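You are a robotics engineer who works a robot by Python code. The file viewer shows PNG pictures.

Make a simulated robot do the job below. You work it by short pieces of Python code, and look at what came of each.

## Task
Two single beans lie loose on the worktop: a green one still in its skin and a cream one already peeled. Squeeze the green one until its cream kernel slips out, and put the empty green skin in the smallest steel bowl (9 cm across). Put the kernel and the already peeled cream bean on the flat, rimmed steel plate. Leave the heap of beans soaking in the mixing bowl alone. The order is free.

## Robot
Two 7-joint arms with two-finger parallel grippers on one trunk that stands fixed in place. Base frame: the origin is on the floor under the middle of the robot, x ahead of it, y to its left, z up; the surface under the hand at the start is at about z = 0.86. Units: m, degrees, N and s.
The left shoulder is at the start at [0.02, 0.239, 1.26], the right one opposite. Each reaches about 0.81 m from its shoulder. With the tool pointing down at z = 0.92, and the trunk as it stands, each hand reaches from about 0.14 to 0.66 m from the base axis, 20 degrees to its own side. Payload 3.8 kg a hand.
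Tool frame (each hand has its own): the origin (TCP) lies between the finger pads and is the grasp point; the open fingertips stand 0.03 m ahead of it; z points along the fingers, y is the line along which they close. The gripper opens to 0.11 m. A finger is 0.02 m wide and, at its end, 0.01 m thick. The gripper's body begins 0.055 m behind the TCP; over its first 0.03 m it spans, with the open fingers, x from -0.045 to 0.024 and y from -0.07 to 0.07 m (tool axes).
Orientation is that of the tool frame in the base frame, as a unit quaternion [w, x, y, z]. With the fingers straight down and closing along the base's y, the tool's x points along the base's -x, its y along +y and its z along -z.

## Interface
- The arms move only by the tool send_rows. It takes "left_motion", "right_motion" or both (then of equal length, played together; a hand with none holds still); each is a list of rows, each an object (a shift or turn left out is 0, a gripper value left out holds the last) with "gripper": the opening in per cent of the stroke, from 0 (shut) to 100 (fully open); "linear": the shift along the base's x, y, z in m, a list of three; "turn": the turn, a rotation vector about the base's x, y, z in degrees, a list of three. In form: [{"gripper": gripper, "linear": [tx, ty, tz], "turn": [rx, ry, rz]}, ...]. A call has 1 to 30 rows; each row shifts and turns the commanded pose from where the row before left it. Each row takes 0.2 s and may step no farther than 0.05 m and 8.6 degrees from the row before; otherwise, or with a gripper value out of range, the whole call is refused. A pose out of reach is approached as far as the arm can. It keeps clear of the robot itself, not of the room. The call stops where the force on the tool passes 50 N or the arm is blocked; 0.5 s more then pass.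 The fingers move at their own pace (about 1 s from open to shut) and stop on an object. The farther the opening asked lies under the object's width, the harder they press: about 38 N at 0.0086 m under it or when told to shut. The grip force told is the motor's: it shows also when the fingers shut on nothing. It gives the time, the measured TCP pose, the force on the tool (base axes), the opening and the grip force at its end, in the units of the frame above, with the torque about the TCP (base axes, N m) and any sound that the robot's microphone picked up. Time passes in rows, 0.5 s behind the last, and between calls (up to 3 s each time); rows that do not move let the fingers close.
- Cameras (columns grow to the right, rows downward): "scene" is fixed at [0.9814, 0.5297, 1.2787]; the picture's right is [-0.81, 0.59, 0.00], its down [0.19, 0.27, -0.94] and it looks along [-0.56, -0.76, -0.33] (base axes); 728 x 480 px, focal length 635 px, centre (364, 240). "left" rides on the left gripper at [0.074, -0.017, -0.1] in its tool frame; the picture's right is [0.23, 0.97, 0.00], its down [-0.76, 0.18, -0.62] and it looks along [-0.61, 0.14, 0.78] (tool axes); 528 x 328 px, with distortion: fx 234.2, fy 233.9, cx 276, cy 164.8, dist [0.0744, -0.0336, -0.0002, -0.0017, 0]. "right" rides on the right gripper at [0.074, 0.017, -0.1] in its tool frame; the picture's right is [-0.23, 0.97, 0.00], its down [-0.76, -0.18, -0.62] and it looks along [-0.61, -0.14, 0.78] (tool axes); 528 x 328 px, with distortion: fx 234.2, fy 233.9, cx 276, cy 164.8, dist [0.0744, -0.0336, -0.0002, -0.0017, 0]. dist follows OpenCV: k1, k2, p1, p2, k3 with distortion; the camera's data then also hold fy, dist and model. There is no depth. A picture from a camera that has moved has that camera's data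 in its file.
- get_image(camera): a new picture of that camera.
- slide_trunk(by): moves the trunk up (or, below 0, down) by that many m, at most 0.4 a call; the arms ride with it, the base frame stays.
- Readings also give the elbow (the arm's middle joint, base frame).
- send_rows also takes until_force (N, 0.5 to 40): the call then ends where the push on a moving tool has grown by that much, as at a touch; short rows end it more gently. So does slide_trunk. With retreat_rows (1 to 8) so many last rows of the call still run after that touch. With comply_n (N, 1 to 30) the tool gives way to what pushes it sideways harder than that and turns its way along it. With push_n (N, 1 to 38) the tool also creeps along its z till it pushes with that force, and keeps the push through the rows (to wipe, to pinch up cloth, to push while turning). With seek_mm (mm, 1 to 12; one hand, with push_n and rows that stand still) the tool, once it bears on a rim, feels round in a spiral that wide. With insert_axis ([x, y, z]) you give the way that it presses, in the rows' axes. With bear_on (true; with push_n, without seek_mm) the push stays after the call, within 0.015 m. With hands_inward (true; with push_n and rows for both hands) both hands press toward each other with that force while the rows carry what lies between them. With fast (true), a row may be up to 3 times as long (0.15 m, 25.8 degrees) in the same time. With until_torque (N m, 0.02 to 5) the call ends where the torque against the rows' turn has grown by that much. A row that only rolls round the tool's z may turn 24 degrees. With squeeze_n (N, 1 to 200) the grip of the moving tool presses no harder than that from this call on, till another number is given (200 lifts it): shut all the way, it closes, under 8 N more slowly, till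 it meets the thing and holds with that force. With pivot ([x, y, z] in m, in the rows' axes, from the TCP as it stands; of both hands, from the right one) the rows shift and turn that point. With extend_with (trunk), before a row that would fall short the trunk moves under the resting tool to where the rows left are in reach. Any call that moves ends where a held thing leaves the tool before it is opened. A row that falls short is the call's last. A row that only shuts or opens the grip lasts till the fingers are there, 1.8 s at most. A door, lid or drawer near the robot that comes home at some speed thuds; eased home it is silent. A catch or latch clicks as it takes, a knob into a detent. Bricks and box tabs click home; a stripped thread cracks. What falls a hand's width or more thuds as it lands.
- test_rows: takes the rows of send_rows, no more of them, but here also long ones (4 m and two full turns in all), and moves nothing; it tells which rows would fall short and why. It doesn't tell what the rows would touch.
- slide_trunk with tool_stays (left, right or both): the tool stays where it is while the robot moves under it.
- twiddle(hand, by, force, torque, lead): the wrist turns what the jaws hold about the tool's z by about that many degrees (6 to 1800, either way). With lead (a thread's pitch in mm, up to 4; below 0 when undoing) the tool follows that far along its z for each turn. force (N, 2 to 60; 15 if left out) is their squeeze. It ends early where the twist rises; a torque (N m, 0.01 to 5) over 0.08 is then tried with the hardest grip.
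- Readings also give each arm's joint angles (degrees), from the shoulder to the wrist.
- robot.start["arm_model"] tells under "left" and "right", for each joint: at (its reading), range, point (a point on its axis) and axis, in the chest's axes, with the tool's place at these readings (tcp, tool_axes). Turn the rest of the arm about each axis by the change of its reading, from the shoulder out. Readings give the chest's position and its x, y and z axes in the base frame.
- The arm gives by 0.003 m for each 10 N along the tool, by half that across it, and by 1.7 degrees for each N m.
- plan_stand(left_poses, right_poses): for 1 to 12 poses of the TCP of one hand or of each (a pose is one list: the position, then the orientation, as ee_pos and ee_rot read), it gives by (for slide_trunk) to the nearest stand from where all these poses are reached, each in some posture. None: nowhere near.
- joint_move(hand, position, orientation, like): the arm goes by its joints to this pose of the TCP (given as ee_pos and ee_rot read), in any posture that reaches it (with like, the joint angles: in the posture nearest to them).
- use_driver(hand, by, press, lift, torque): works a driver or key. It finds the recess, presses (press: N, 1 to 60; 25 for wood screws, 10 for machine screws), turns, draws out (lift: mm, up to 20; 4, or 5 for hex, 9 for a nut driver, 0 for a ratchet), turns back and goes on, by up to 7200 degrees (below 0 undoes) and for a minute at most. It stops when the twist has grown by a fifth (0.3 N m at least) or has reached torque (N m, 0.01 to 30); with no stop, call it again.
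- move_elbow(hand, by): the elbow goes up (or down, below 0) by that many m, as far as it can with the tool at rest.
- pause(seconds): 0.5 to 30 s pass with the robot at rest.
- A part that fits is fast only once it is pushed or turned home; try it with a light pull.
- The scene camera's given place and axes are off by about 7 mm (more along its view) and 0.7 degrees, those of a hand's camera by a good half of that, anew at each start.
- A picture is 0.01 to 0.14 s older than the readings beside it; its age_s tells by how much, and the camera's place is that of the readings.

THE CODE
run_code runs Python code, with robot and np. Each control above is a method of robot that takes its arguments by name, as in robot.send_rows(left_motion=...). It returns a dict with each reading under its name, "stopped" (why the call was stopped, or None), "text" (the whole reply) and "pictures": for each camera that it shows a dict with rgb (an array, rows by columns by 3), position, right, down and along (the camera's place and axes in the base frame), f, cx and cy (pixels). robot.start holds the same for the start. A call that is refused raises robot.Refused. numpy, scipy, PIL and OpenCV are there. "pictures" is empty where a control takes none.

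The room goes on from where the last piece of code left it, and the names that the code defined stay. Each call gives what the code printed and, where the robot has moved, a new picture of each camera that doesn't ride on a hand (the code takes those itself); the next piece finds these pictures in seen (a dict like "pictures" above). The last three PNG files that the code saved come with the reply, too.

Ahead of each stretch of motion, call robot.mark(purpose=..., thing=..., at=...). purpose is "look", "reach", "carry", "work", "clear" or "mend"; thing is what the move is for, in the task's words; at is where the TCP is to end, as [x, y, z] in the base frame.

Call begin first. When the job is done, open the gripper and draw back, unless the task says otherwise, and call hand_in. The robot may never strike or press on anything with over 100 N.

Request:
begin()

```text
The code runs in /workdir/runs/start0.
t: 0.0
left_ee_pos: [0.4622, -0.0587, 1.1383]
left_ee_rot: [0.001, -0.001, 1.0, 0.0]
left_force: [1.1, -0.5, -0.3]
left_wrist_torque: [0.01, -0.02, 0.0]
left_width: 0.1103
left_grip_force: 0.1
left_joint angles: [93.9, 0.6, -82.8, 72.0, -88.6, 98.0, -108.2]
left_elbow: [0.3443, 0.2121, 1.285]
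right_ee_pos: [0.3217, -0.3711, 1.1802]
right_ee_rot: [0.001, 0.0, 1.0, 0.0]
right_force: [-0.3, 0.0, 0.1]
right_wrist_torque: [-0.02, 0.0, 0.01]
right_width: 0.11
right_grip_force: 0.0
right_joint angles: [-7.7, 115.9, 15.1, 123.3, 115.0, -81.3, 36.5]
right_elbow: [0.0688, -0.5255, 1.3992]
trunk travel left (down, up): [-0.357, 0.213]
chest position: [0.0012, 0.0007, 1.2595]
chest axes: [[1.0, 0.0002, 0.0], [-0.0002, 1.0, 0.0], [0.0, 0.0, 1.0]]
at 0 s; pictures: scene
```

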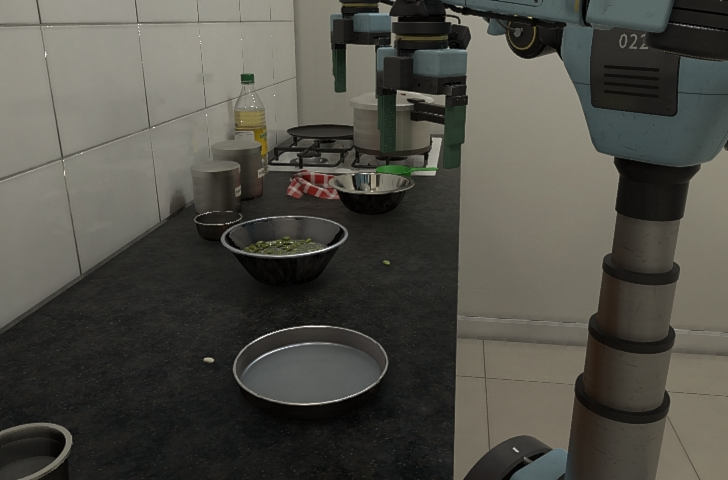

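```python
from PIL import Image
import cv2, json
print(robot.start.keys())
def save(p,name,scale=1):
    im=Image.fromarray(p['rgb'])
    if scale!=1: im=im.resize((int(im.width*scale),int(im.height*scale)),Image.LANCZOS)
    im.save(name)
P0={}
for c in ['scene','left','right']:
    r=robot.get_image(camera=c)
    P0[c]=r['pictures'][c]
    print({k:v for k,v in P0[c].items() if k!='rgb'})
    save(P0[c],c+'0.png',2)
print(robot.start['arm_model'])
```

```text
dict_keys(['stopped', 'text', 't', 'left_ee_pos', 'left_ee_rot', 'left_force', 'left_wrist_torque', 'left_width', 'left_grip_force', 'left_joint angles', 'left_elbow', 'right_ee_pos', 'right_ee_rot', 'right_force', 'right_wrist_torque', 'right_width', 'right_grip_force', 'right_joint angles', 'right_elbow', 'trunk travel left (down, up)', 'chest position', 'chest axes', 'pictures', 'arm_model'])
{'position': array([0.9814, 0.5297, 1.2787]), 'right': array([-0.8071,  0.5904,  0.    ]), 'down': array([ 0.1939,  0.2651, -0.9445]), 'along': array([-0.5577, -0.7623, -0.3285]), 'f': 635.4, 'cx': 364.0, 'cy': 240.0, 'age_s': 0.116}
{'position': array([ 0.3876, -0.0746,  1.239 ]), 'right': array([-0.2297,  0.9732, -0.002 ]), 'down': array([0.7602, 0.1806, 0.6242]), 'along': array([ 0.6078,  0.1418, -0.7813]), 'f': 234.2, 'cx': 276.0, 'cy': 164.8, 'fy': 233.9, 'dist': array([ 0.0744, -0.0336, -0.0002, -0.0017,  0.    ]), 'model': 'radial', 'age_s': 0.11}
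{'position': array([ 0.2469, -0.3544,  1.2807]), 'right': array([2.255e-01, 9.742e-01, 1.000e-04]), 'down': array([ 0.7619, -0.1764,  0.6232]), 'along': array([ 0.6072, -0.1405, -0.782 ]), 'f': 234.2, 'cx': 276.0, 'cy': 164.8, 'fy': 233.9, 'dist': array([ 0.0744, -0.0336, -0.0002, -0.0017,  0.    ]), 'model': 'radial', 'age_s': 0.103}
{'left': {'at': [93.86, 0.58, -82.76, 72.02, -88.62, 98.04, -108.15], 'range': [[-66.0, 170.0], [-23.0, 147.0], [-147.0, 147.0], [2.0, 144.0], [-164.0, 164.0], [-115.0, 115.0], [-172.0, 172.0]], 'point': [[0.02, 0.1698, 0.0], [0.02, 0.2388, 0.0], [0.1165, 0.2398, 0.0065], [0.3417, 0.2127, 0.0254], [0.3992, 0.1325, 0.0396], [0.4618, -0.0578, 0.0681], [0.4619, -0.0578, 0.0131]], 'axis': [[0.0, -1.0, 0.0], [-0.0673, 0.0, 0.9977], [-0.9977, -0.0102, -0.0673], [0.068, -0.126, -0.9897], [-0.3094, 0.9404, -0.141], [0.9499, 0.3127, 0.0012], [-0.0014, 0.0007, 1.0]], 'slides': [False, False, False, False, False, False, False], 'tcp': [0.4621, -0.0579, -0.1219], 'tool_axes': [[-1.0, -0.0012, -0.0014], [-0.0012, 1.0, -0.0007], [0.0014, -0.0007, -1.0]]}, 'right': {'at': [-7.74, 115.87, 15.1, 123.25, 115.0, -81.28, 36.5], 'range': [[-66.0, 170.0], [-23.0, 147.0], [-147.0, 147.0], [2.0, 144.0], [-164.0, 164.0], [-115.0, 115.0], [-172.0, 172.0]], 'point': [[0.02, -0.1698, 0.0], [0.02, -0.2388, 0.0], [0.0257, -0.3258, 0.0418], [0.0682, -0.5255, 0.1424], [0.1613, -0.4899, 0.1403], [0.322, -0.3708, 0.1097], [0.322, -0.3708, 0.0547]], 'axis': [[0.0, -1.0, 0.0], [-0.9909, 0.0, 0.1346], [0.0587, -0.8998, 0.4323], [-0.1411, 0.4213, 0.8959], [0.7942, 0.5884, -0.1516], [0.5953, -0.8035, -0.0001], [-0.0001, 0.0001, -1.0]], 'slides': [False, False, False, False, False, False, False], 'tcp': [0.322, -0.3708, -0.0803], 'tool_axes': [[-1.0, -0.0006, 0.0001], [-0.0006, 1.0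, 0.0001], [-0.0001, 0.0001, -1.0]]}}
at 0 s; pictures: scene0.png, left0.png, right0.png
```

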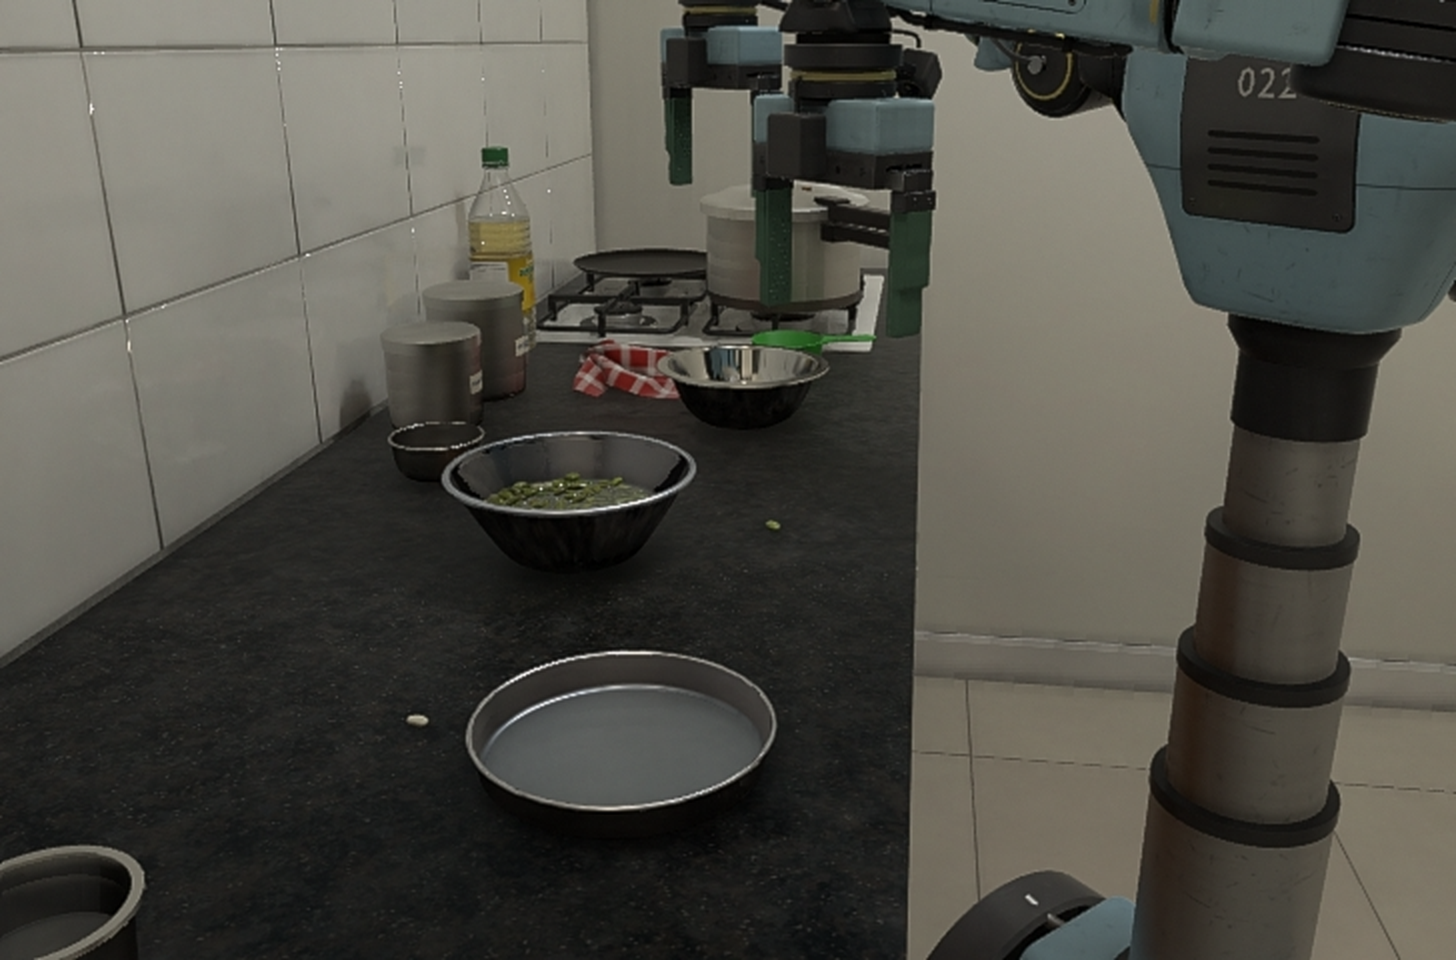

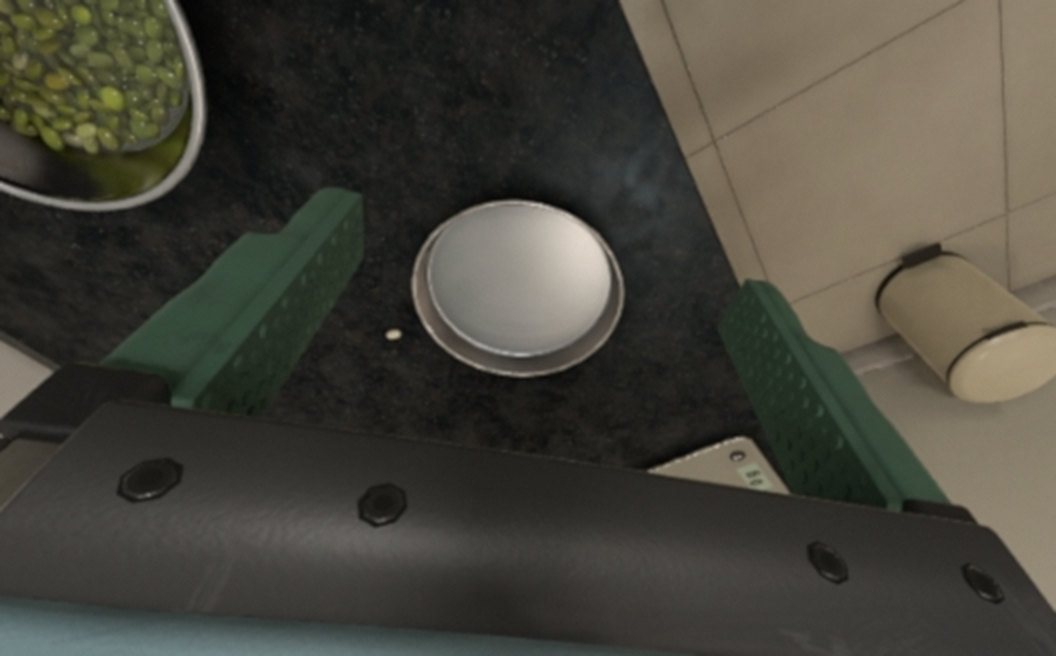

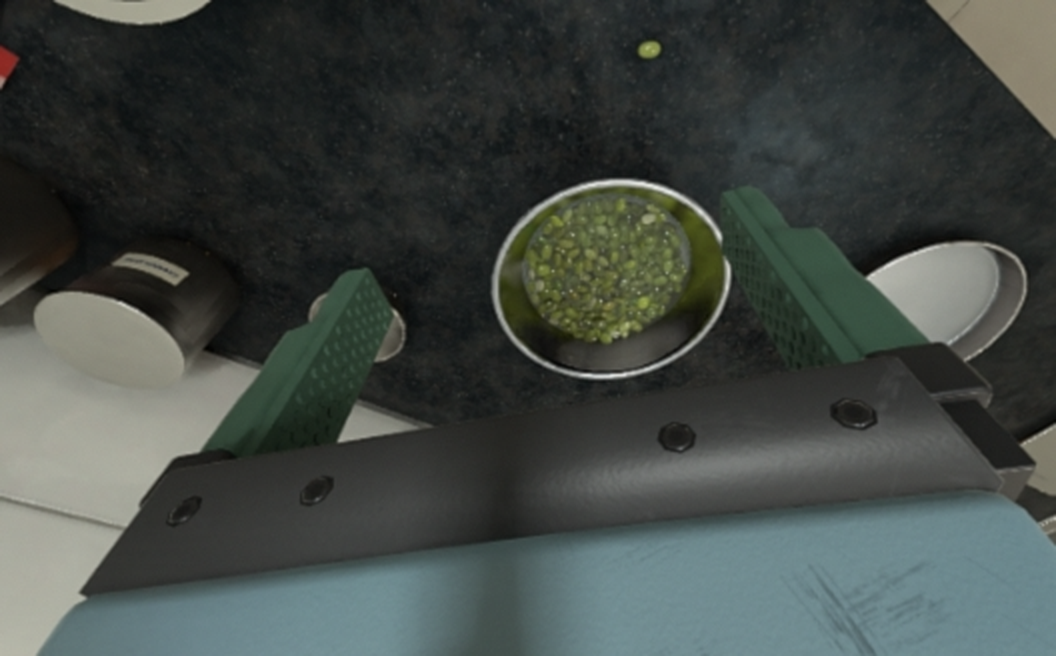

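```python
from scipy.spatial.transform import Rotation as R
def ray(p,u,v):
    fy=p.get('fy',p['f'])
    if 'dist' in p:
        K=np.array([[p['f'],0,p['cx']],[0,fy,p['cy']],[0,0,1]])
        x,y=cv2.undistortPointsIter(np.array([[[u,v]]],float),K,np.array(p['dist']),None,None,(3,100,1e-9))[0,0]
    else:
        x,y=(u-p['cx'])/p['f'],(v-p['cy'])/fy
    d=p['along']+x*p['right']+y*p['down']
    return np.array(p['position']),d/np.linalg.norm(d)
def onz(p,u,v,z):
    o,d=ray(p,u,v); return o+d*(z-o[2])/d[2]
def proj(p,X):
    X=np.atleast_2d(X)-p['position']
    c=np.stack([X@p['right'],X@p['down'],X@p['along']],1)
    K=np.array([[p['f'],0,p['cx']],[0,p.get('fy',p['f']),p['cy']],[0,0,1]])
    return cv2.projectPoints(c,np.zeros(3),np.zeros(3),K,np.array(p.get('dist',np.zeros(5)),float))[0][:,0]
def tri(obs):
    A=np.zeros((3,3));b=np.zeros(3);rs=[]
    for p,u,v in obs:
        o,d=ray(p,u,v);M=np.eye(3)-np.outer(d,d);A+=M;b+=M@o;rs.append((o,M))
    X=np.linalg.solve(A,b)
    return X,[round(float(np.linalg.norm(M@(X-o))),4) for o,M in rs]
def crop(p,u,v,h,name=None,s=10,w=None):
    w=w or h
    im=Image.fromarray(p['rgb']).crop((u-w,v-h,u+w,v+h)).resize((2*w*s,2*h*s),Image.BICUBIC)
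    if name: im.save(name)
    return im
np.set_printoptions(precision=4,suppress=True)
S,L,Rr=P0['scene'],P0['left'],P0['right']
print('green',tri([(S,386,262),(Rr,324.5,24.5)]), onz(S,386,262,.864),onz(Rr,324.5,24.5,.864))
print('cream',tri([(S,208.5,360),(L,196.5,167)]), onz(S,208.5,360,.864),onz(L,196.5,167,.864))
print('plate',onz(S,310,365,.89),onz(L,259,143,.89))
for u,v in [(233,367),(388,362),(320,326),(305,404)]: print(onz(S,u,v,.89))
for u,v in [(206,143),(312,145),(258,100),(260,188)]: print(onz(L,u,v,.89))
print('small',onz(S,194,218,.90),onz(S,242,216,.90),onz(Rr,154,157,.9),onz(Rr,202,166,.9))
print('mix',onz(S,221,238,.94),onz(S,348,233,.94),onz(Rr,246,143,.94),onz(Rr,365,136,.94))
print('near',onz(S,72,440,.91),onz(S,30,424,.91),onz(S,40,475,.91))
print('edge',onz(S,454,470,.86),onz(S,460,200,.86))
ims=[crop(S,386,262,16),crop(Rr,324,24,16),crop(S,208,360,16),crop(L,196,167,16)]
W=Image.new('RGB',(1280,320))
for i,m in enumerate(ims): W.paste(m,(320*i,0))
W.save('c.png')
crop(S,260,230,60,'d.png',6,110)
```

```text
green (array([ 0.3232, -0.2986,  0.8693]), [0.0029, 0.0029]) [ 0.3167 -0.3115  0.864 ] [ 0.3219 -0.296   0.864 ]
cream (array([ 0.7194, -0.1629,  0.8683]), [0.0006, 0.0006]) [ 0.7167 -0.1712  0.864 ] [ 0.7226 -0.1635  0.864 ]
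plate [ 0.6406 -0.0449  0.89  ] [ 0.6178 -0.052   0.89  ]
[ 0.7165 -0.0948  0.89  ]
[0.5614 0.0043 0.89  ]
[ 0.5763 -0.1239  0.89  ]
[0.6875 0.0212 0.89  ]
[ 0.6397 -0.1426  0.89  ]
[0.6002 0.0408 0.89  ]
[ 0.54   -0.0681  0.89  ]
[ 0.7266 -0.0293  0.89  ]
small [ 0.5353 -0.6602  0.9   ] [ 0.4511 -0.6157  0.9   ] [ 0.4685 -0.6544  0.9   ] [ 0.5111 -0.5727  0.9   ]
mix [ 0.5895 -0.4026  0.94  ] [ 0.4069 -0.3009  0.94  ] [ 0.4528 -0.4552  0.94  ] [ 0.4849 -0.2559  0.94  ]
near [ 0.9073 -0.0301  0.91  ] [ 0.9341 -0.0802  0.91  ] [0.9409 0.0046 0.91  ]
edge [0.6055 0.1658 0.86  ] [-0.0953 -0.5438  0.86  ]
at 0 s; pictures: c.png, d.png
```

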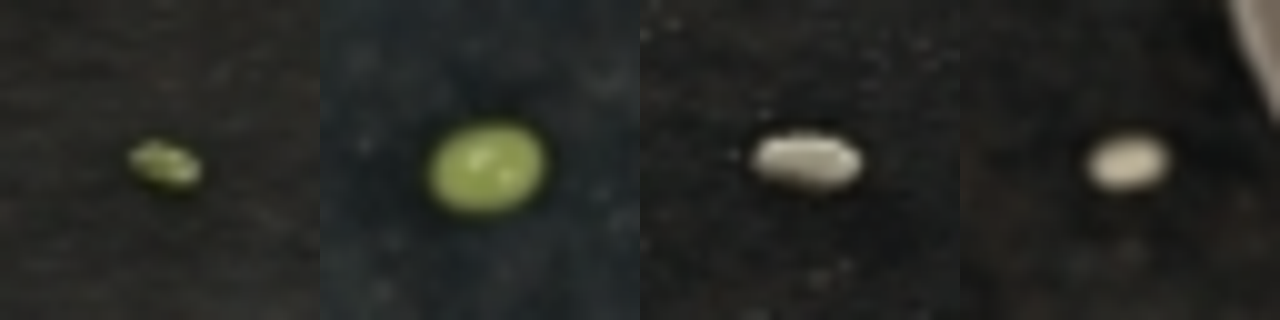

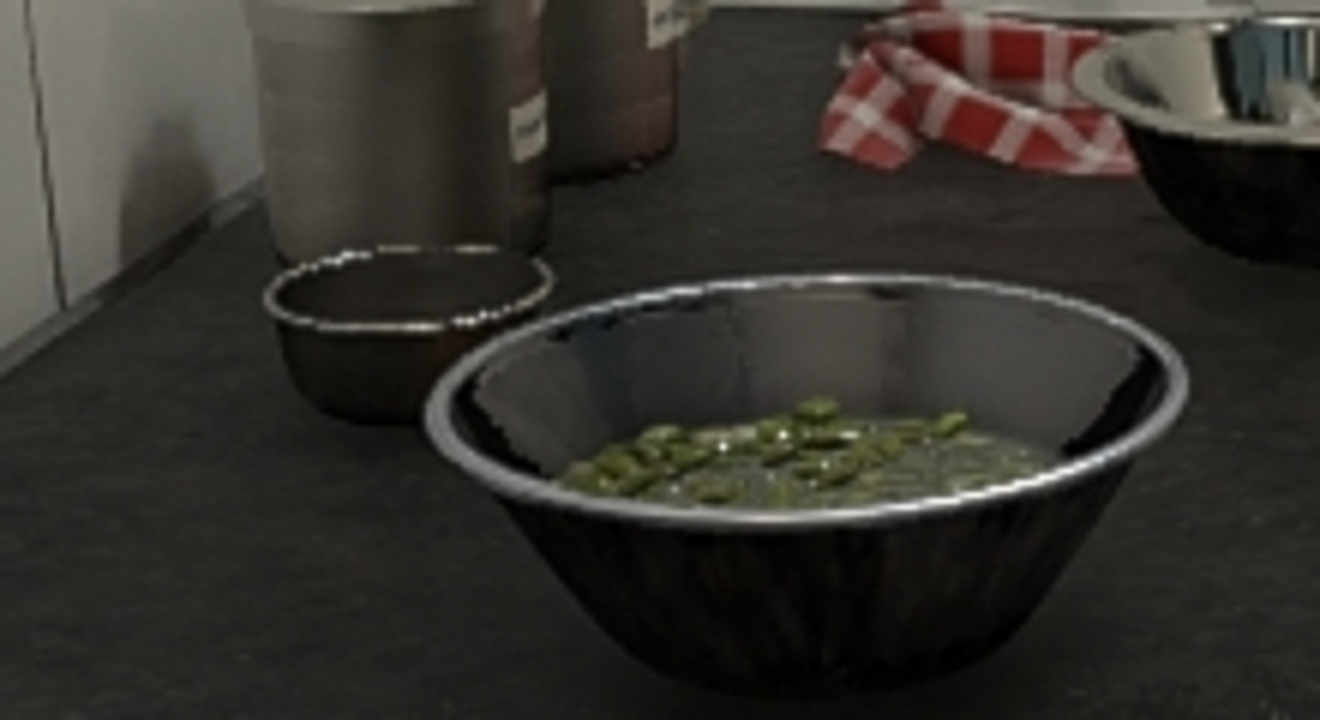

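```python
from scipy.optimize import least_squares
def blob(p,u,v,h=14,z=.864,frac=.5,s=8,show=None):
    u=int(round(u));v=int(round(v))
    a=p['rgb'][max(v-h,0):v+h,max(u-h,0):u+h].astype(np.float32)
    u0,v0=max(u-h,0),max(v-h,0)
    g=cv2.resize(a[...,1],None,fx=s,fy=s,interpolation=cv2.INTER_CUBIC)
    bg=np.percentile(g,20); m=g>bg+.4*(g.max()-bg); fg=np.median(g[m])
    m=(g>bg+frac*(fg-bg)).astype(np.uint8)
    c=max(cv2.findContours(m,cv2.RETR_EXTERNAL,cv2.CHAIN_APPROX_NONE)[0],key=cv2.contourArea)[:,0].astype(float)
    if show:
        im=cv2.resize(a.astype(np.uint8),None,fx=s,fy=s,interpolation=cv2.INTER_CUBIC); cv2.polylines(im,[c.astype(np.int32)],True,(255,0,0)); Image.fromarray(im).save(show)
    c=(c+.5)/s-.5+[u0,v0]
    W=np.array([onz(p,x,y,z)[:2] for x,y in c])
    (cx,cy),(a1,a2),an=cv2.fitEllipse((W*1000).astype(np.float32))
    return dict(px=np.array(cv2.fitEllipse(c.astype(np.float32))[0]),c=np.array([cx,cy])/1000,short=a1,long=a2,az=(an+90)%180),c
print(blob(Rr,324,24)[0]); print(blob(L,196,167)[0])
def fitrim(obs,x0):
    def f(x):
        return [np.linalg.norm(onz(p,u,v,x[2])[:2]-x[:2])-x[3] for p,u,v in obs]
    r=least_squares(f,x0);return r.x,np.abs(r.fun).max()
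print('plate',fitrim([(S,u,v) for u,v in [(233.5,367),(387.5,362),(320,326),(305,404),(260,395),(360,393),(265,336),(365,335)]]+[(L,u,v) for u,v in [(206.5,143),(311.5,145),(258,100),(260,187.5)]],[.63,-.05,.89,.09]))
sm=[(150+x/6,170+y/6) for x,y in [(268,298),(550,280),(420,248),(400,328),(320,262),(500,314),(310,321)]]
for z in [.895,.90,.905,.91]:
    W=np.array([onz(S,u-.5,v-.5,z)[:2] for u,v in sm]); r=least_squares(lambda x:np.linalg.norm(W-x[:2],axis=1)-x[2],[.49,-.62,.045]); 
    W2=np.array([onz(Rr,u,v,z)[:2] for u,v in [(154.5,157),(202,166),(161,147),(190,180),(198,175),(197,154)]]); r2=least_squares(lambda x:np.linalg.norm(W2-x[:2],axis=1)-x[2],[.49,-.62,.045]); print(z,r.x,r2.x)
for z in [.9,.92,.94]:
    W=np.array([onz(S,u,v,z)[:2] for u,v in [(72,440),(40,423),(0,432),(60,463),(35,478),(62,427)]]); r=least_squares(lambda x:np.linalg.norm(W-x[:2],axis=1)-x[2],[.95,-.03,.045]); print('near',z,r.x)
crop(Rr,180,160,30,'c.png',12,45)
crop(S,400,110,70,'d.png',6,90)
crop(S,50,450,30,'e.png',10,50)
```

```text
{'px': array([324.3197,  24.3419]), 'c': array([ 0.3216, -0.2963]), 'short': 10.294910430908203, 'long': 16.219501495361328, 'az': 79.42338562011719}
{'px': array([196.3561, 166.8153]), 'c': array([ 0.7222, -0.1638]), 'short': 11.550816535949707, 'long': 16.96156883239746, 'az': 132.49377059936523}
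plate (array([ 0.6333, -0.0501,  0.8911,  0.092 ]), np.float64(0.0037046582837052394))
0.895 [ 0.4877 -0.6519  0.0471] [ 0.4971 -0.6183  0.047 ]
0.9 [ 0.4941 -0.6365  0.0465] [ 0.4939 -0.6149  0.0463]
0.905 [ 0.5005 -0.6211  0.0459] [ 0.4906 -0.6115  0.0457]
0.91 [ 0.507  -0.6057  0.0453] [ 0.4874 -0.6081  0.0451]
near 0.9 [ 0.9508 -0.0539  0.0467]
near 0.92 [ 0.9524 -0.023   0.0442]
near 0.94 [0.954  0.0078 0.0417]
at 0 s; pictures: c.png, d.png, e.png
```

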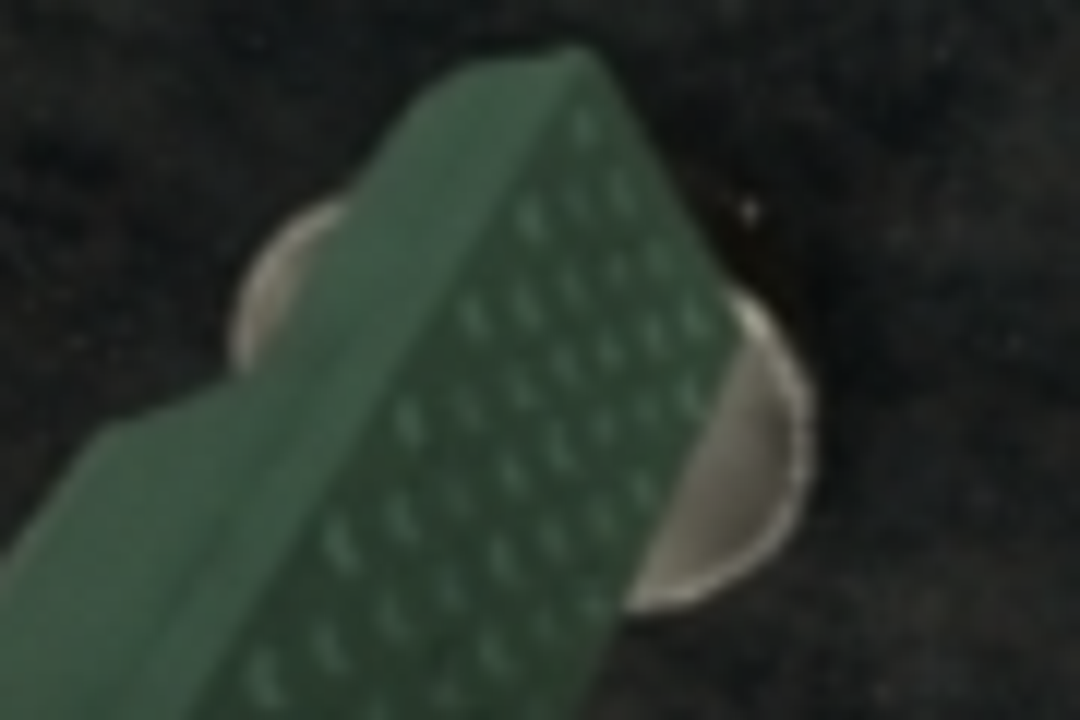

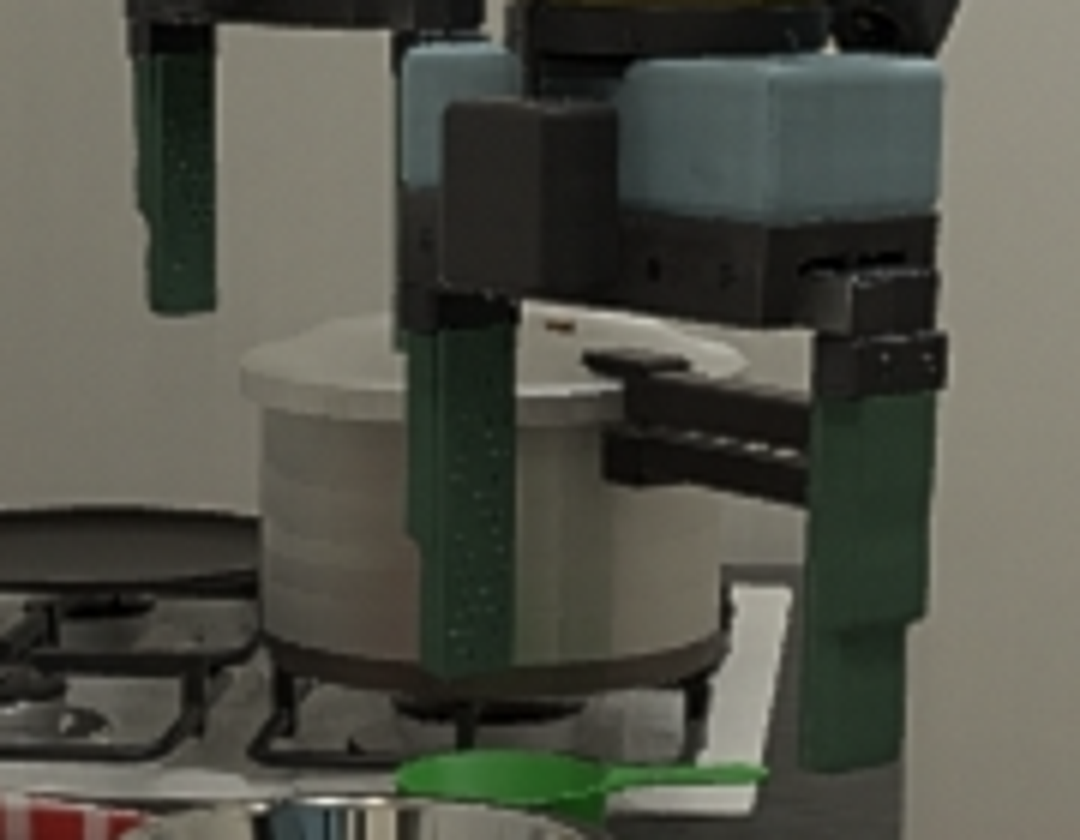

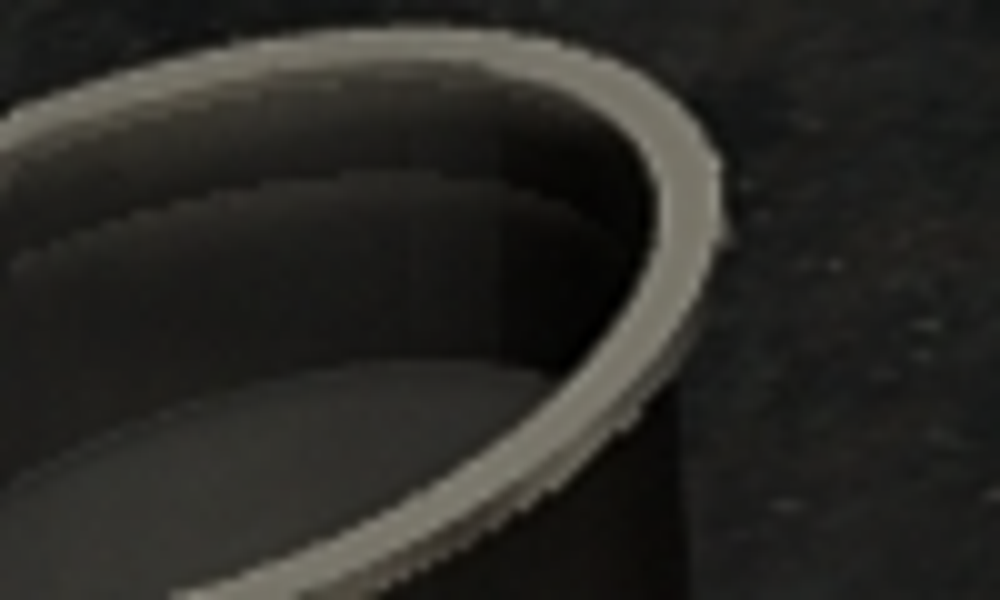

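```python
pts=[(x/10-.5,420+y/10-.5) for x,y in [(0,122),(200,50),(400,25),(600,62),(700,140),(722,200),(690,310),(600,420),(400,555),(300,598)]]
for z in [.9,.92,.94]:
    W=np.array([onz(S,u,v,z)[:2] for u,v in pts]); r=least_squares(lambda x:np.linalg.norm(W-x[:2],axis=1)-x[2],[.95,-.03,.045]); print('near',z,r.x)
R0=R.from_matrix(np.diag([-1.,1,-1]))
def ori(yaw,lean=0,laz=None):
    laz=yaw if laz is None else laz
    a=np.radians(laz)
    return R.from_rotvec(np.radians(lean)*np.array([np.sin(a),-np.cos(a),0]))*R.from_euler('z',yaw,degrees=True)*R0
def q(r):
    x=r.as_quat();return [float(x[3]),float(x[0]),float(x[1]),float(x[2])]
def fromq(w): return R.from_quat([w[1],w[2],w[3],w[0]])
def pose(tip,r,off=(0,0,.03)):
    return [float(v) for v in np.array(tip)-r.apply(off)]+q(r)
print(ori(0,30).apply([0,0,1]))
for yaw in [-48,-30,-15,6,25,42]:
    for lean in [15,20,23,26,29,32,36,40,45,50,55,60]:
        r=robot.plan_stand(right_poses=[pose([.721,-.163,.861],ori(yaw,lean),(.01,0,.03))])
        if r.get('by') is not None:
            print(yaw,lean,r['text']);break
print(r.keys())
```

```text
near 0.9 [ 0.9511 -0.0555  0.0467]
near 0.92 [ 0.9527 -0.0246  0.0442]
near 0.94 [0.9543 0.0063 0.0418]
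[ 0.5    0.    -0.866]
-30 50 by: -0.2
-15 40 by: -0.2
6 36 by: -0.2
25 40 by: -0.2
42 50 by: -0.2
dict_keys(['stopped', 'text', 'by', 'pictures'])
at 0 s; pictures: scene
```

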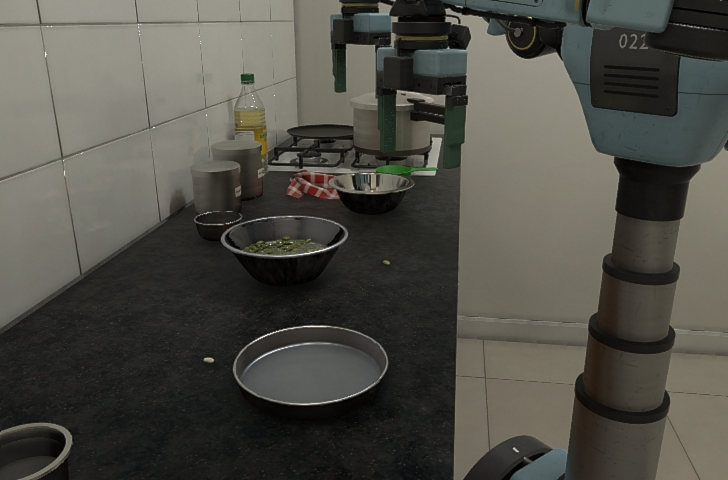

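```python
mS=[(150+x/6-.5,170+y/6-.5) for x,y in [(425,415),(1190,382),(830,273),(790,532),(560,320),(1080,308),(560,508),(1080,478)]]
mR=[(x/2-.5,y/2-.5) for x,y in [(492,285),(732,272),(620,179),(600,379),(530,210),(700,205),(530,355),(690,345)]]
for z in [.93,.935,.94,.945,.95]:
    out=[]
    for p,pp in [(S,mS),(Rr,mR)]:
        W=np.array([onz(p,u,v,z)[:2] for u,v in pp]); r=least_squares(lambda x:np.linalg.norm(W-x[:2],axis=1)-x[2],[.49,-.35,.1]); out.append((r.x,np.abs(r.fun).max().round(4)))
    print(z,out)
mL=[(x/2-.5,y/2-.5) for x,y in [(178,0),(206,110),(170,192),(90,211),(0,190)]]
print(fitrim([(Rr,u,v) for u,v in mR]+[(L,u,v) for u,v in mL],[.49,-.35,.94,.1]))
print(proj(Rr,[[.952,-.024,.92],[.951,-.055,.9]]),proj(L,[[.952,-.024,.92]]))
crop(Rr,498,220,30,'c.png',12,30)
```

```text
0.93 [(array([ 0.4827, -0.3821,  0.1097]), np.float64(0.0061)), (array([ 0.4893, -0.3585,  0.105 ]), np.float64(0.0022))]
0.935 [(array([ 0.4898, -0.3691,  0.1082]), np.float64(0.006)), (array([ 0.4859, -0.3584,  0.1035]), np.float64(0.0022))]
0.94 [(array([ 0.497 , -0.356 ,  0.1066]), np.float64(0.0059)), (array([ 0.4824, -0.3584,  0.102 ]), np.float64(0.0022))]
0.945 [(array([ 0.5041, -0.3429,  0.105 ]), np.float64(0.0058)), (array([ 0.479 , -0.3583,  0.1005]), np.float64(0.0021))]
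0.95 [(array([ 0.5113, -0.3298,  0.1034]), np.float64(0.0057)), (array([ 0.4755, -0.3583,  0.099 ]), np.float64(0.0021))]
(array([ 0.4899, -0.3592,  0.9326,  0.1055]), np.float64(0.006151062785320974))
[[450.8463 257.2053]
 [434.6469 251.5693]] [[244.3817 259.2327]]
at 0 s; pictures: c.png
```

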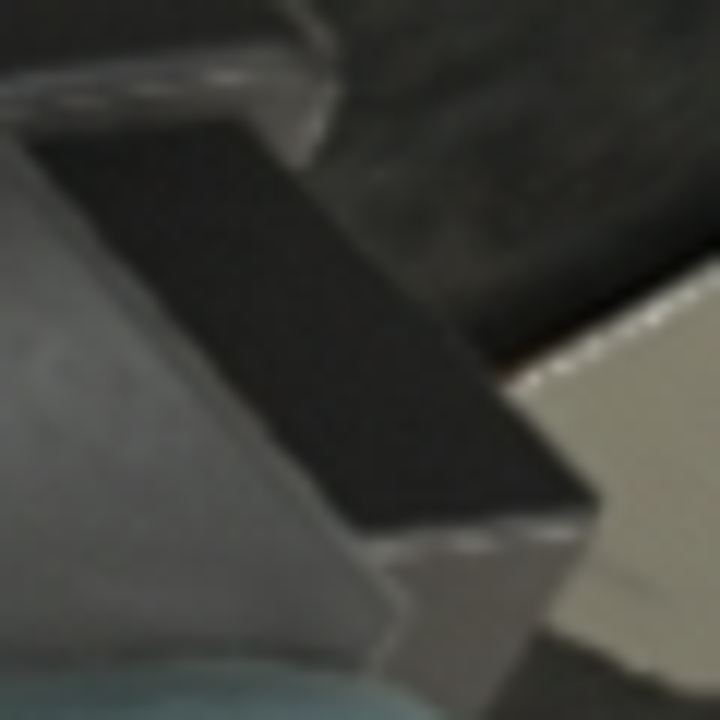

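```python
st=dict(robot.start)
def upd(r):
    st.update({k:v for k,v in r.items() if k!='pictures'}); return r
def cur(h='right'): return np.array(st[h+'_ee_pos'],float),fromq(st[h+'_ee_rot'])
from scipy.interpolate import PchipInterpolator
def path(wps,h='right',n=None,grip=None,vmax=.035,wmax=7.,gwin=(0,1),start=None):
    """smooth rows through waypoints [(pos,rot)]"""
    p0,r0=start or cur(h)
    Ps=np.array([p0]+[w[0] for w in wps],float); Rs=[r0]+[w[1] for w in wps]
    V=np.array([(r*r0.inv()).as_rotvec() for r in Rs])
    seg=np.maximum(np.maximum(np.linalg.norm(np.diff(Ps,axis=0),axis=1)/vmax,np.degrees(np.linalg.norm(np.diff(V,axis=0),axis=1))/wmax),1e-3)
    s=np.r_[0,np.cumsum(seg)]
    if n is None: n=int(min(30,max(3,np.ceil(s[-1]*1.3))))
    t=(np.arange(n)+.5)/n; vel=np.minimum(1,np.minimum(t,1-t)/.25); u=np.r_[0,np.cumsum(vel)]; u=u/u[-1]*s[-1]
    PP=PchipInterpolator(s,Ps)(u); RR=R.from_rotvec(PchipInterpolator(s,V)(u))
    g0=st[h+'_width']/.11*100; rows=[]
    for i in range(n):
        row={'linear':[float(x) for x in PP[i+1]-PP[i]],'turn':[float(x) for x in np.degrees((RR[i+1]*RR[i].inv()).as_rotvec())]}
        if grip is not None and (i+1)/n>gwin[0]:
            f=min(1,((i+1)/n-gwin[0])/(gwin[1]-gwin[0])); row['gripper']=float(np.clip(g0+(grip-g0)*f,0,100))
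        rows.append(row)
    return rows
def show(r,h='right'):
    upd(r); print('stopped',r['stopped'],'t',r['t'],{k[len(h)+1:]:v for k,v in r.items() if k.startswith(h)}); 
    for k in r:
        if not k.startswith(('left','right','chest')) and k not in('stopped','text','t','pictures'): print(k,r[k])
def pic(c='right',name=None,s=2):
    p=robot.get_image(camera=c)['pictures'][c]
    if name: save(p,name,s)
    return p
rr=path([([.322,-.297,1.135],ori(79))],n=14,grip=32,gwin=(0,.8))
ll=path([([.37,.22,1.20],ori(35))],'left',n=14)
print(robot.test_rows(left_motion=ll,right_motion=rr)['text'])
for ps in [[pose([.322,-.297,.861],ori(79))],[pose([.625,-.052,.868],ori(17,10))],[pose([.625,-.052,.868],ori(17,15))],[pose([.493,-.613,.88],ori(-30,8))],[pose([.322,-.297,.861],ori(79)),pose([.721,-.163,.861],ori(6,36),(.01,0,.03))]]:
    print(robot.plan_stand(right_poses=ps)['text'])
```

```text
every row is in reach
by: 0.0
by: None
by: -0.2
by: -0.1
by: -0.2
at 0 s; pictures: scene
```

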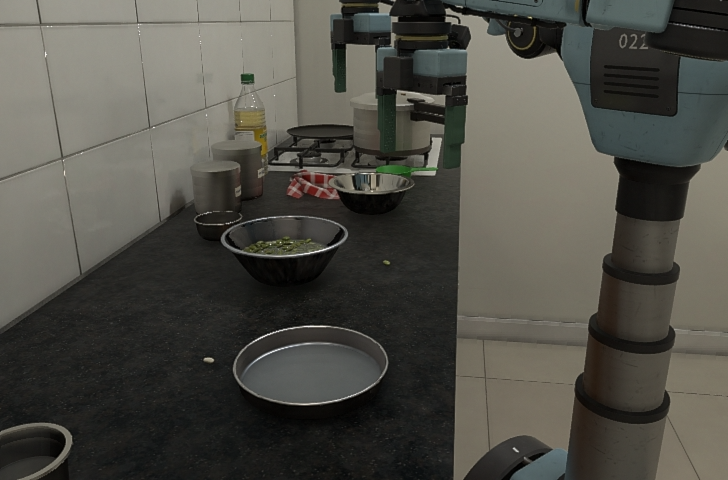

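```python
robot.mark(purpose='reach',thing='green bean',at=[.322,-.297,.935])
show(robot.send_rows(left_motion=ll,right_motion=rr))
G1=pic('right','g1.png')
print(st['left_ee_pos'],st['left_elbow'])
print(proj(G1,[.322,-.297,.864]))
```

```text
stopped None t 3.3 {'ee_pos': [0.3223, -0.2972, 1.1339], 'ee_rot': [0.001, -0.635, 0.772, -0.001], 'force': [0.7, -0.2, -0.1], 'wrist_torque': [0.04, 0.03, 0.01], 'width': 0.0363, 'grip_force': 0.1, 'joint angles': [-27.8, 121.1, 30.3, 130.5, 110.4, -71.8, -26.2], 'elbow': [0.1245, -0.5092, 1.4074], "joints allow a turn about the tool's z of": [210.0, -150.0]}
trunk travel left (down, up) [-0.357, 0.213]
[0.3701, 0.2199, 1.2004] [0.236, 0.4743, 1.3072]
[[276.3383  43.9313]]
at 3 s; pictures: scene, g1.png
```

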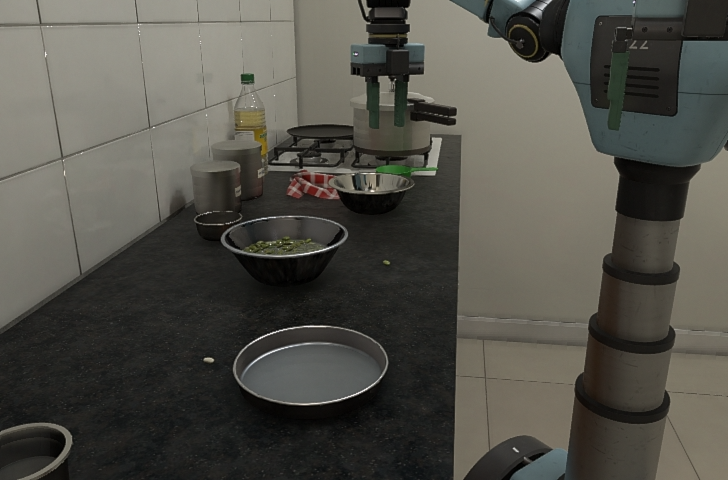

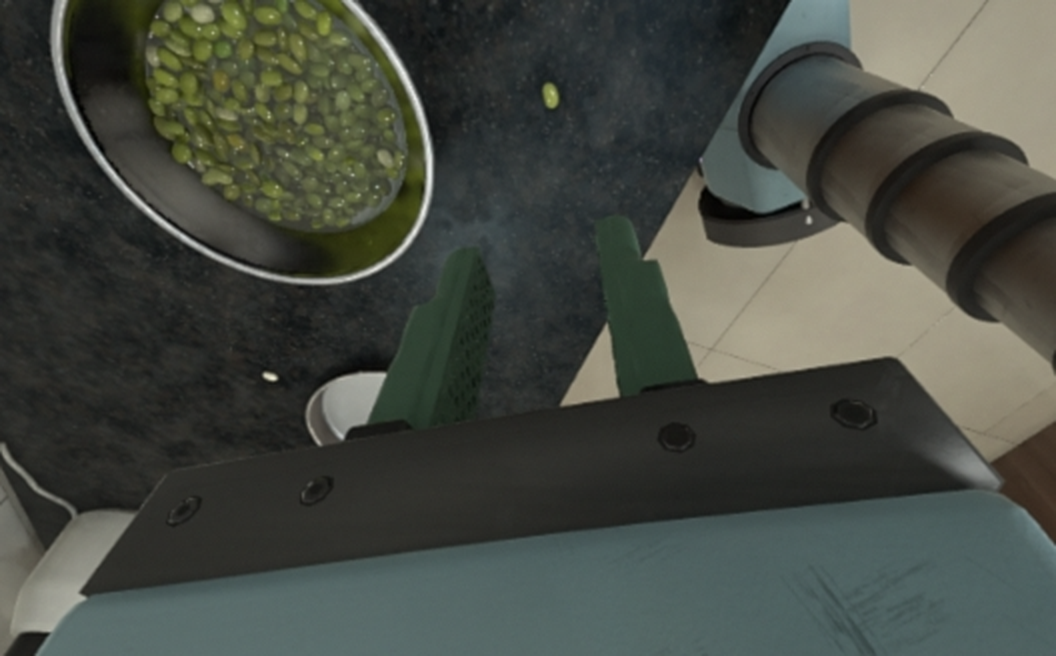

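```python
print(blob(G1,275,48)[0])
show(robot.slide_trunk(by=-0.2))
G2=pic('right','g2.png'); T2=cur()
print(st['left_ee_pos'],st['chest position'])
uv=proj(G2,[.322,-.297,.864])[0];print(uv)
```

```text
{'px': array([274.9194,  47.4071]), 'c': array([ 0.3257, -0.2937]), 'short': 10.159817695617676, 'long': 16.363630294799805, 'az': 79.90330505371094}
stopped None t 6.4 {'ee_pos': [0.3219, -0.2977, 0.9346], 'ee_rot': [0.0, -0.635, 0.772, -0.002], 'force': [0.5, -0.2, -0.2], 'wrist_torque': [0.0, 0.02, 0.0], 'width': 0.0363, 'grip_force': 0.0, 'joint angles': [-28.0, 120.9, 30.7, 130.5, 110.3, -72.1, -26.2], 'elbow': [0.1242, -0.5051, 1.2088]}
trunk travel left (down, up) [-0.157, 0.413]
[0.3707, 0.2204, 1.0023] [0.0, -0.0002, 1.0601]
[277.9157 104.5082]
at 6 s; pictures: scene, g2.png
```

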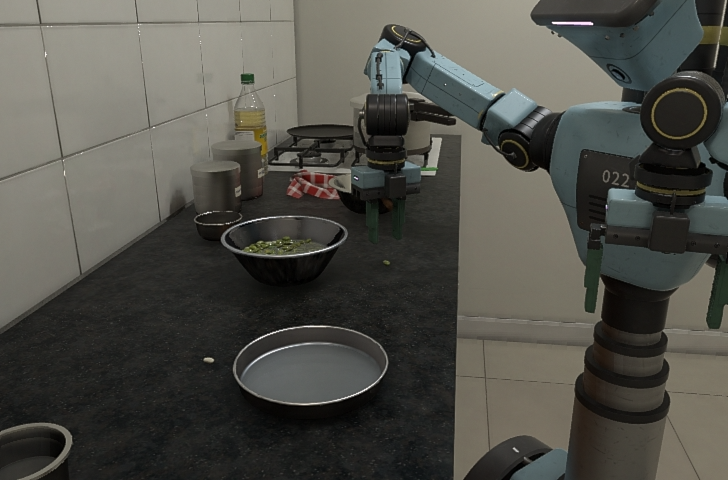

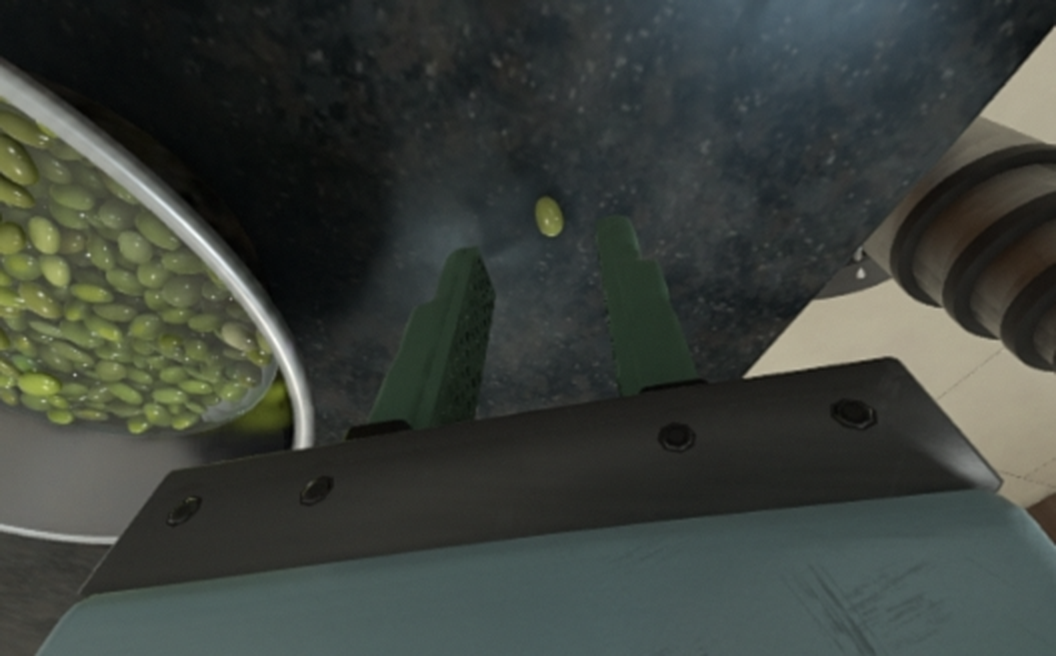

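```python
b2=blob(G2,274,108,h=18)[0];print(b2)
b1=blob(G1,275,48)[0]; b0=blob(Rr,324,24)[0]
print(tri([(G2,*b2['px']),(G1,*b1['px']),(Rr,*b0['px'])]))
def overlay(p,T,w,u,v,h,wd,s,name,extra=None,gain=1.6):
    im=np.clip(np.array(crop(p,u,v,h,None,s,wd)).astype(float)*gain,0,255).astype(np.uint8).copy()
    pts=[T[0]+T[1].apply([x,sg*(w/2+y),.03]) for x in(-.01,.01) for sg in(-1,1) for y in (0,.01)]+[T[0]+T[1].apply([0,0,.03])]
    for k,X in enumerate(pts+(extra or [])):
        a,b=proj(p,X)[0]; cv2.circle(im,(int((a+.5-u+wd)*s),int((b+.5-v+h)*s)),3,(255,0,0) if k<len(pts) else (0,200,255),-1)
    Image.fromarray(im).save(name)
overlay(G2,T2,.0363,274,125,40,65,10,'c.png')
T0=(np.array(robot.start['right_ee_pos']),fromq(robot.start['right_ee_rot']))
overlay(Rr,T0,.11,280,130,50,130,6,'d.png')
```

```text
{'px': array([274.0915, 108.6043]), 'c': array([ 0.3262, -0.2949]), 'short': 9.630720138549805, 'long': 16.280275344848633, 'az': 78.80232238769531}
(array([ 0.3246, -0.2949,  0.8632]), [0.0016, 0.0017, 0.003])
at 6 s; pictures: c.png, d.png
```

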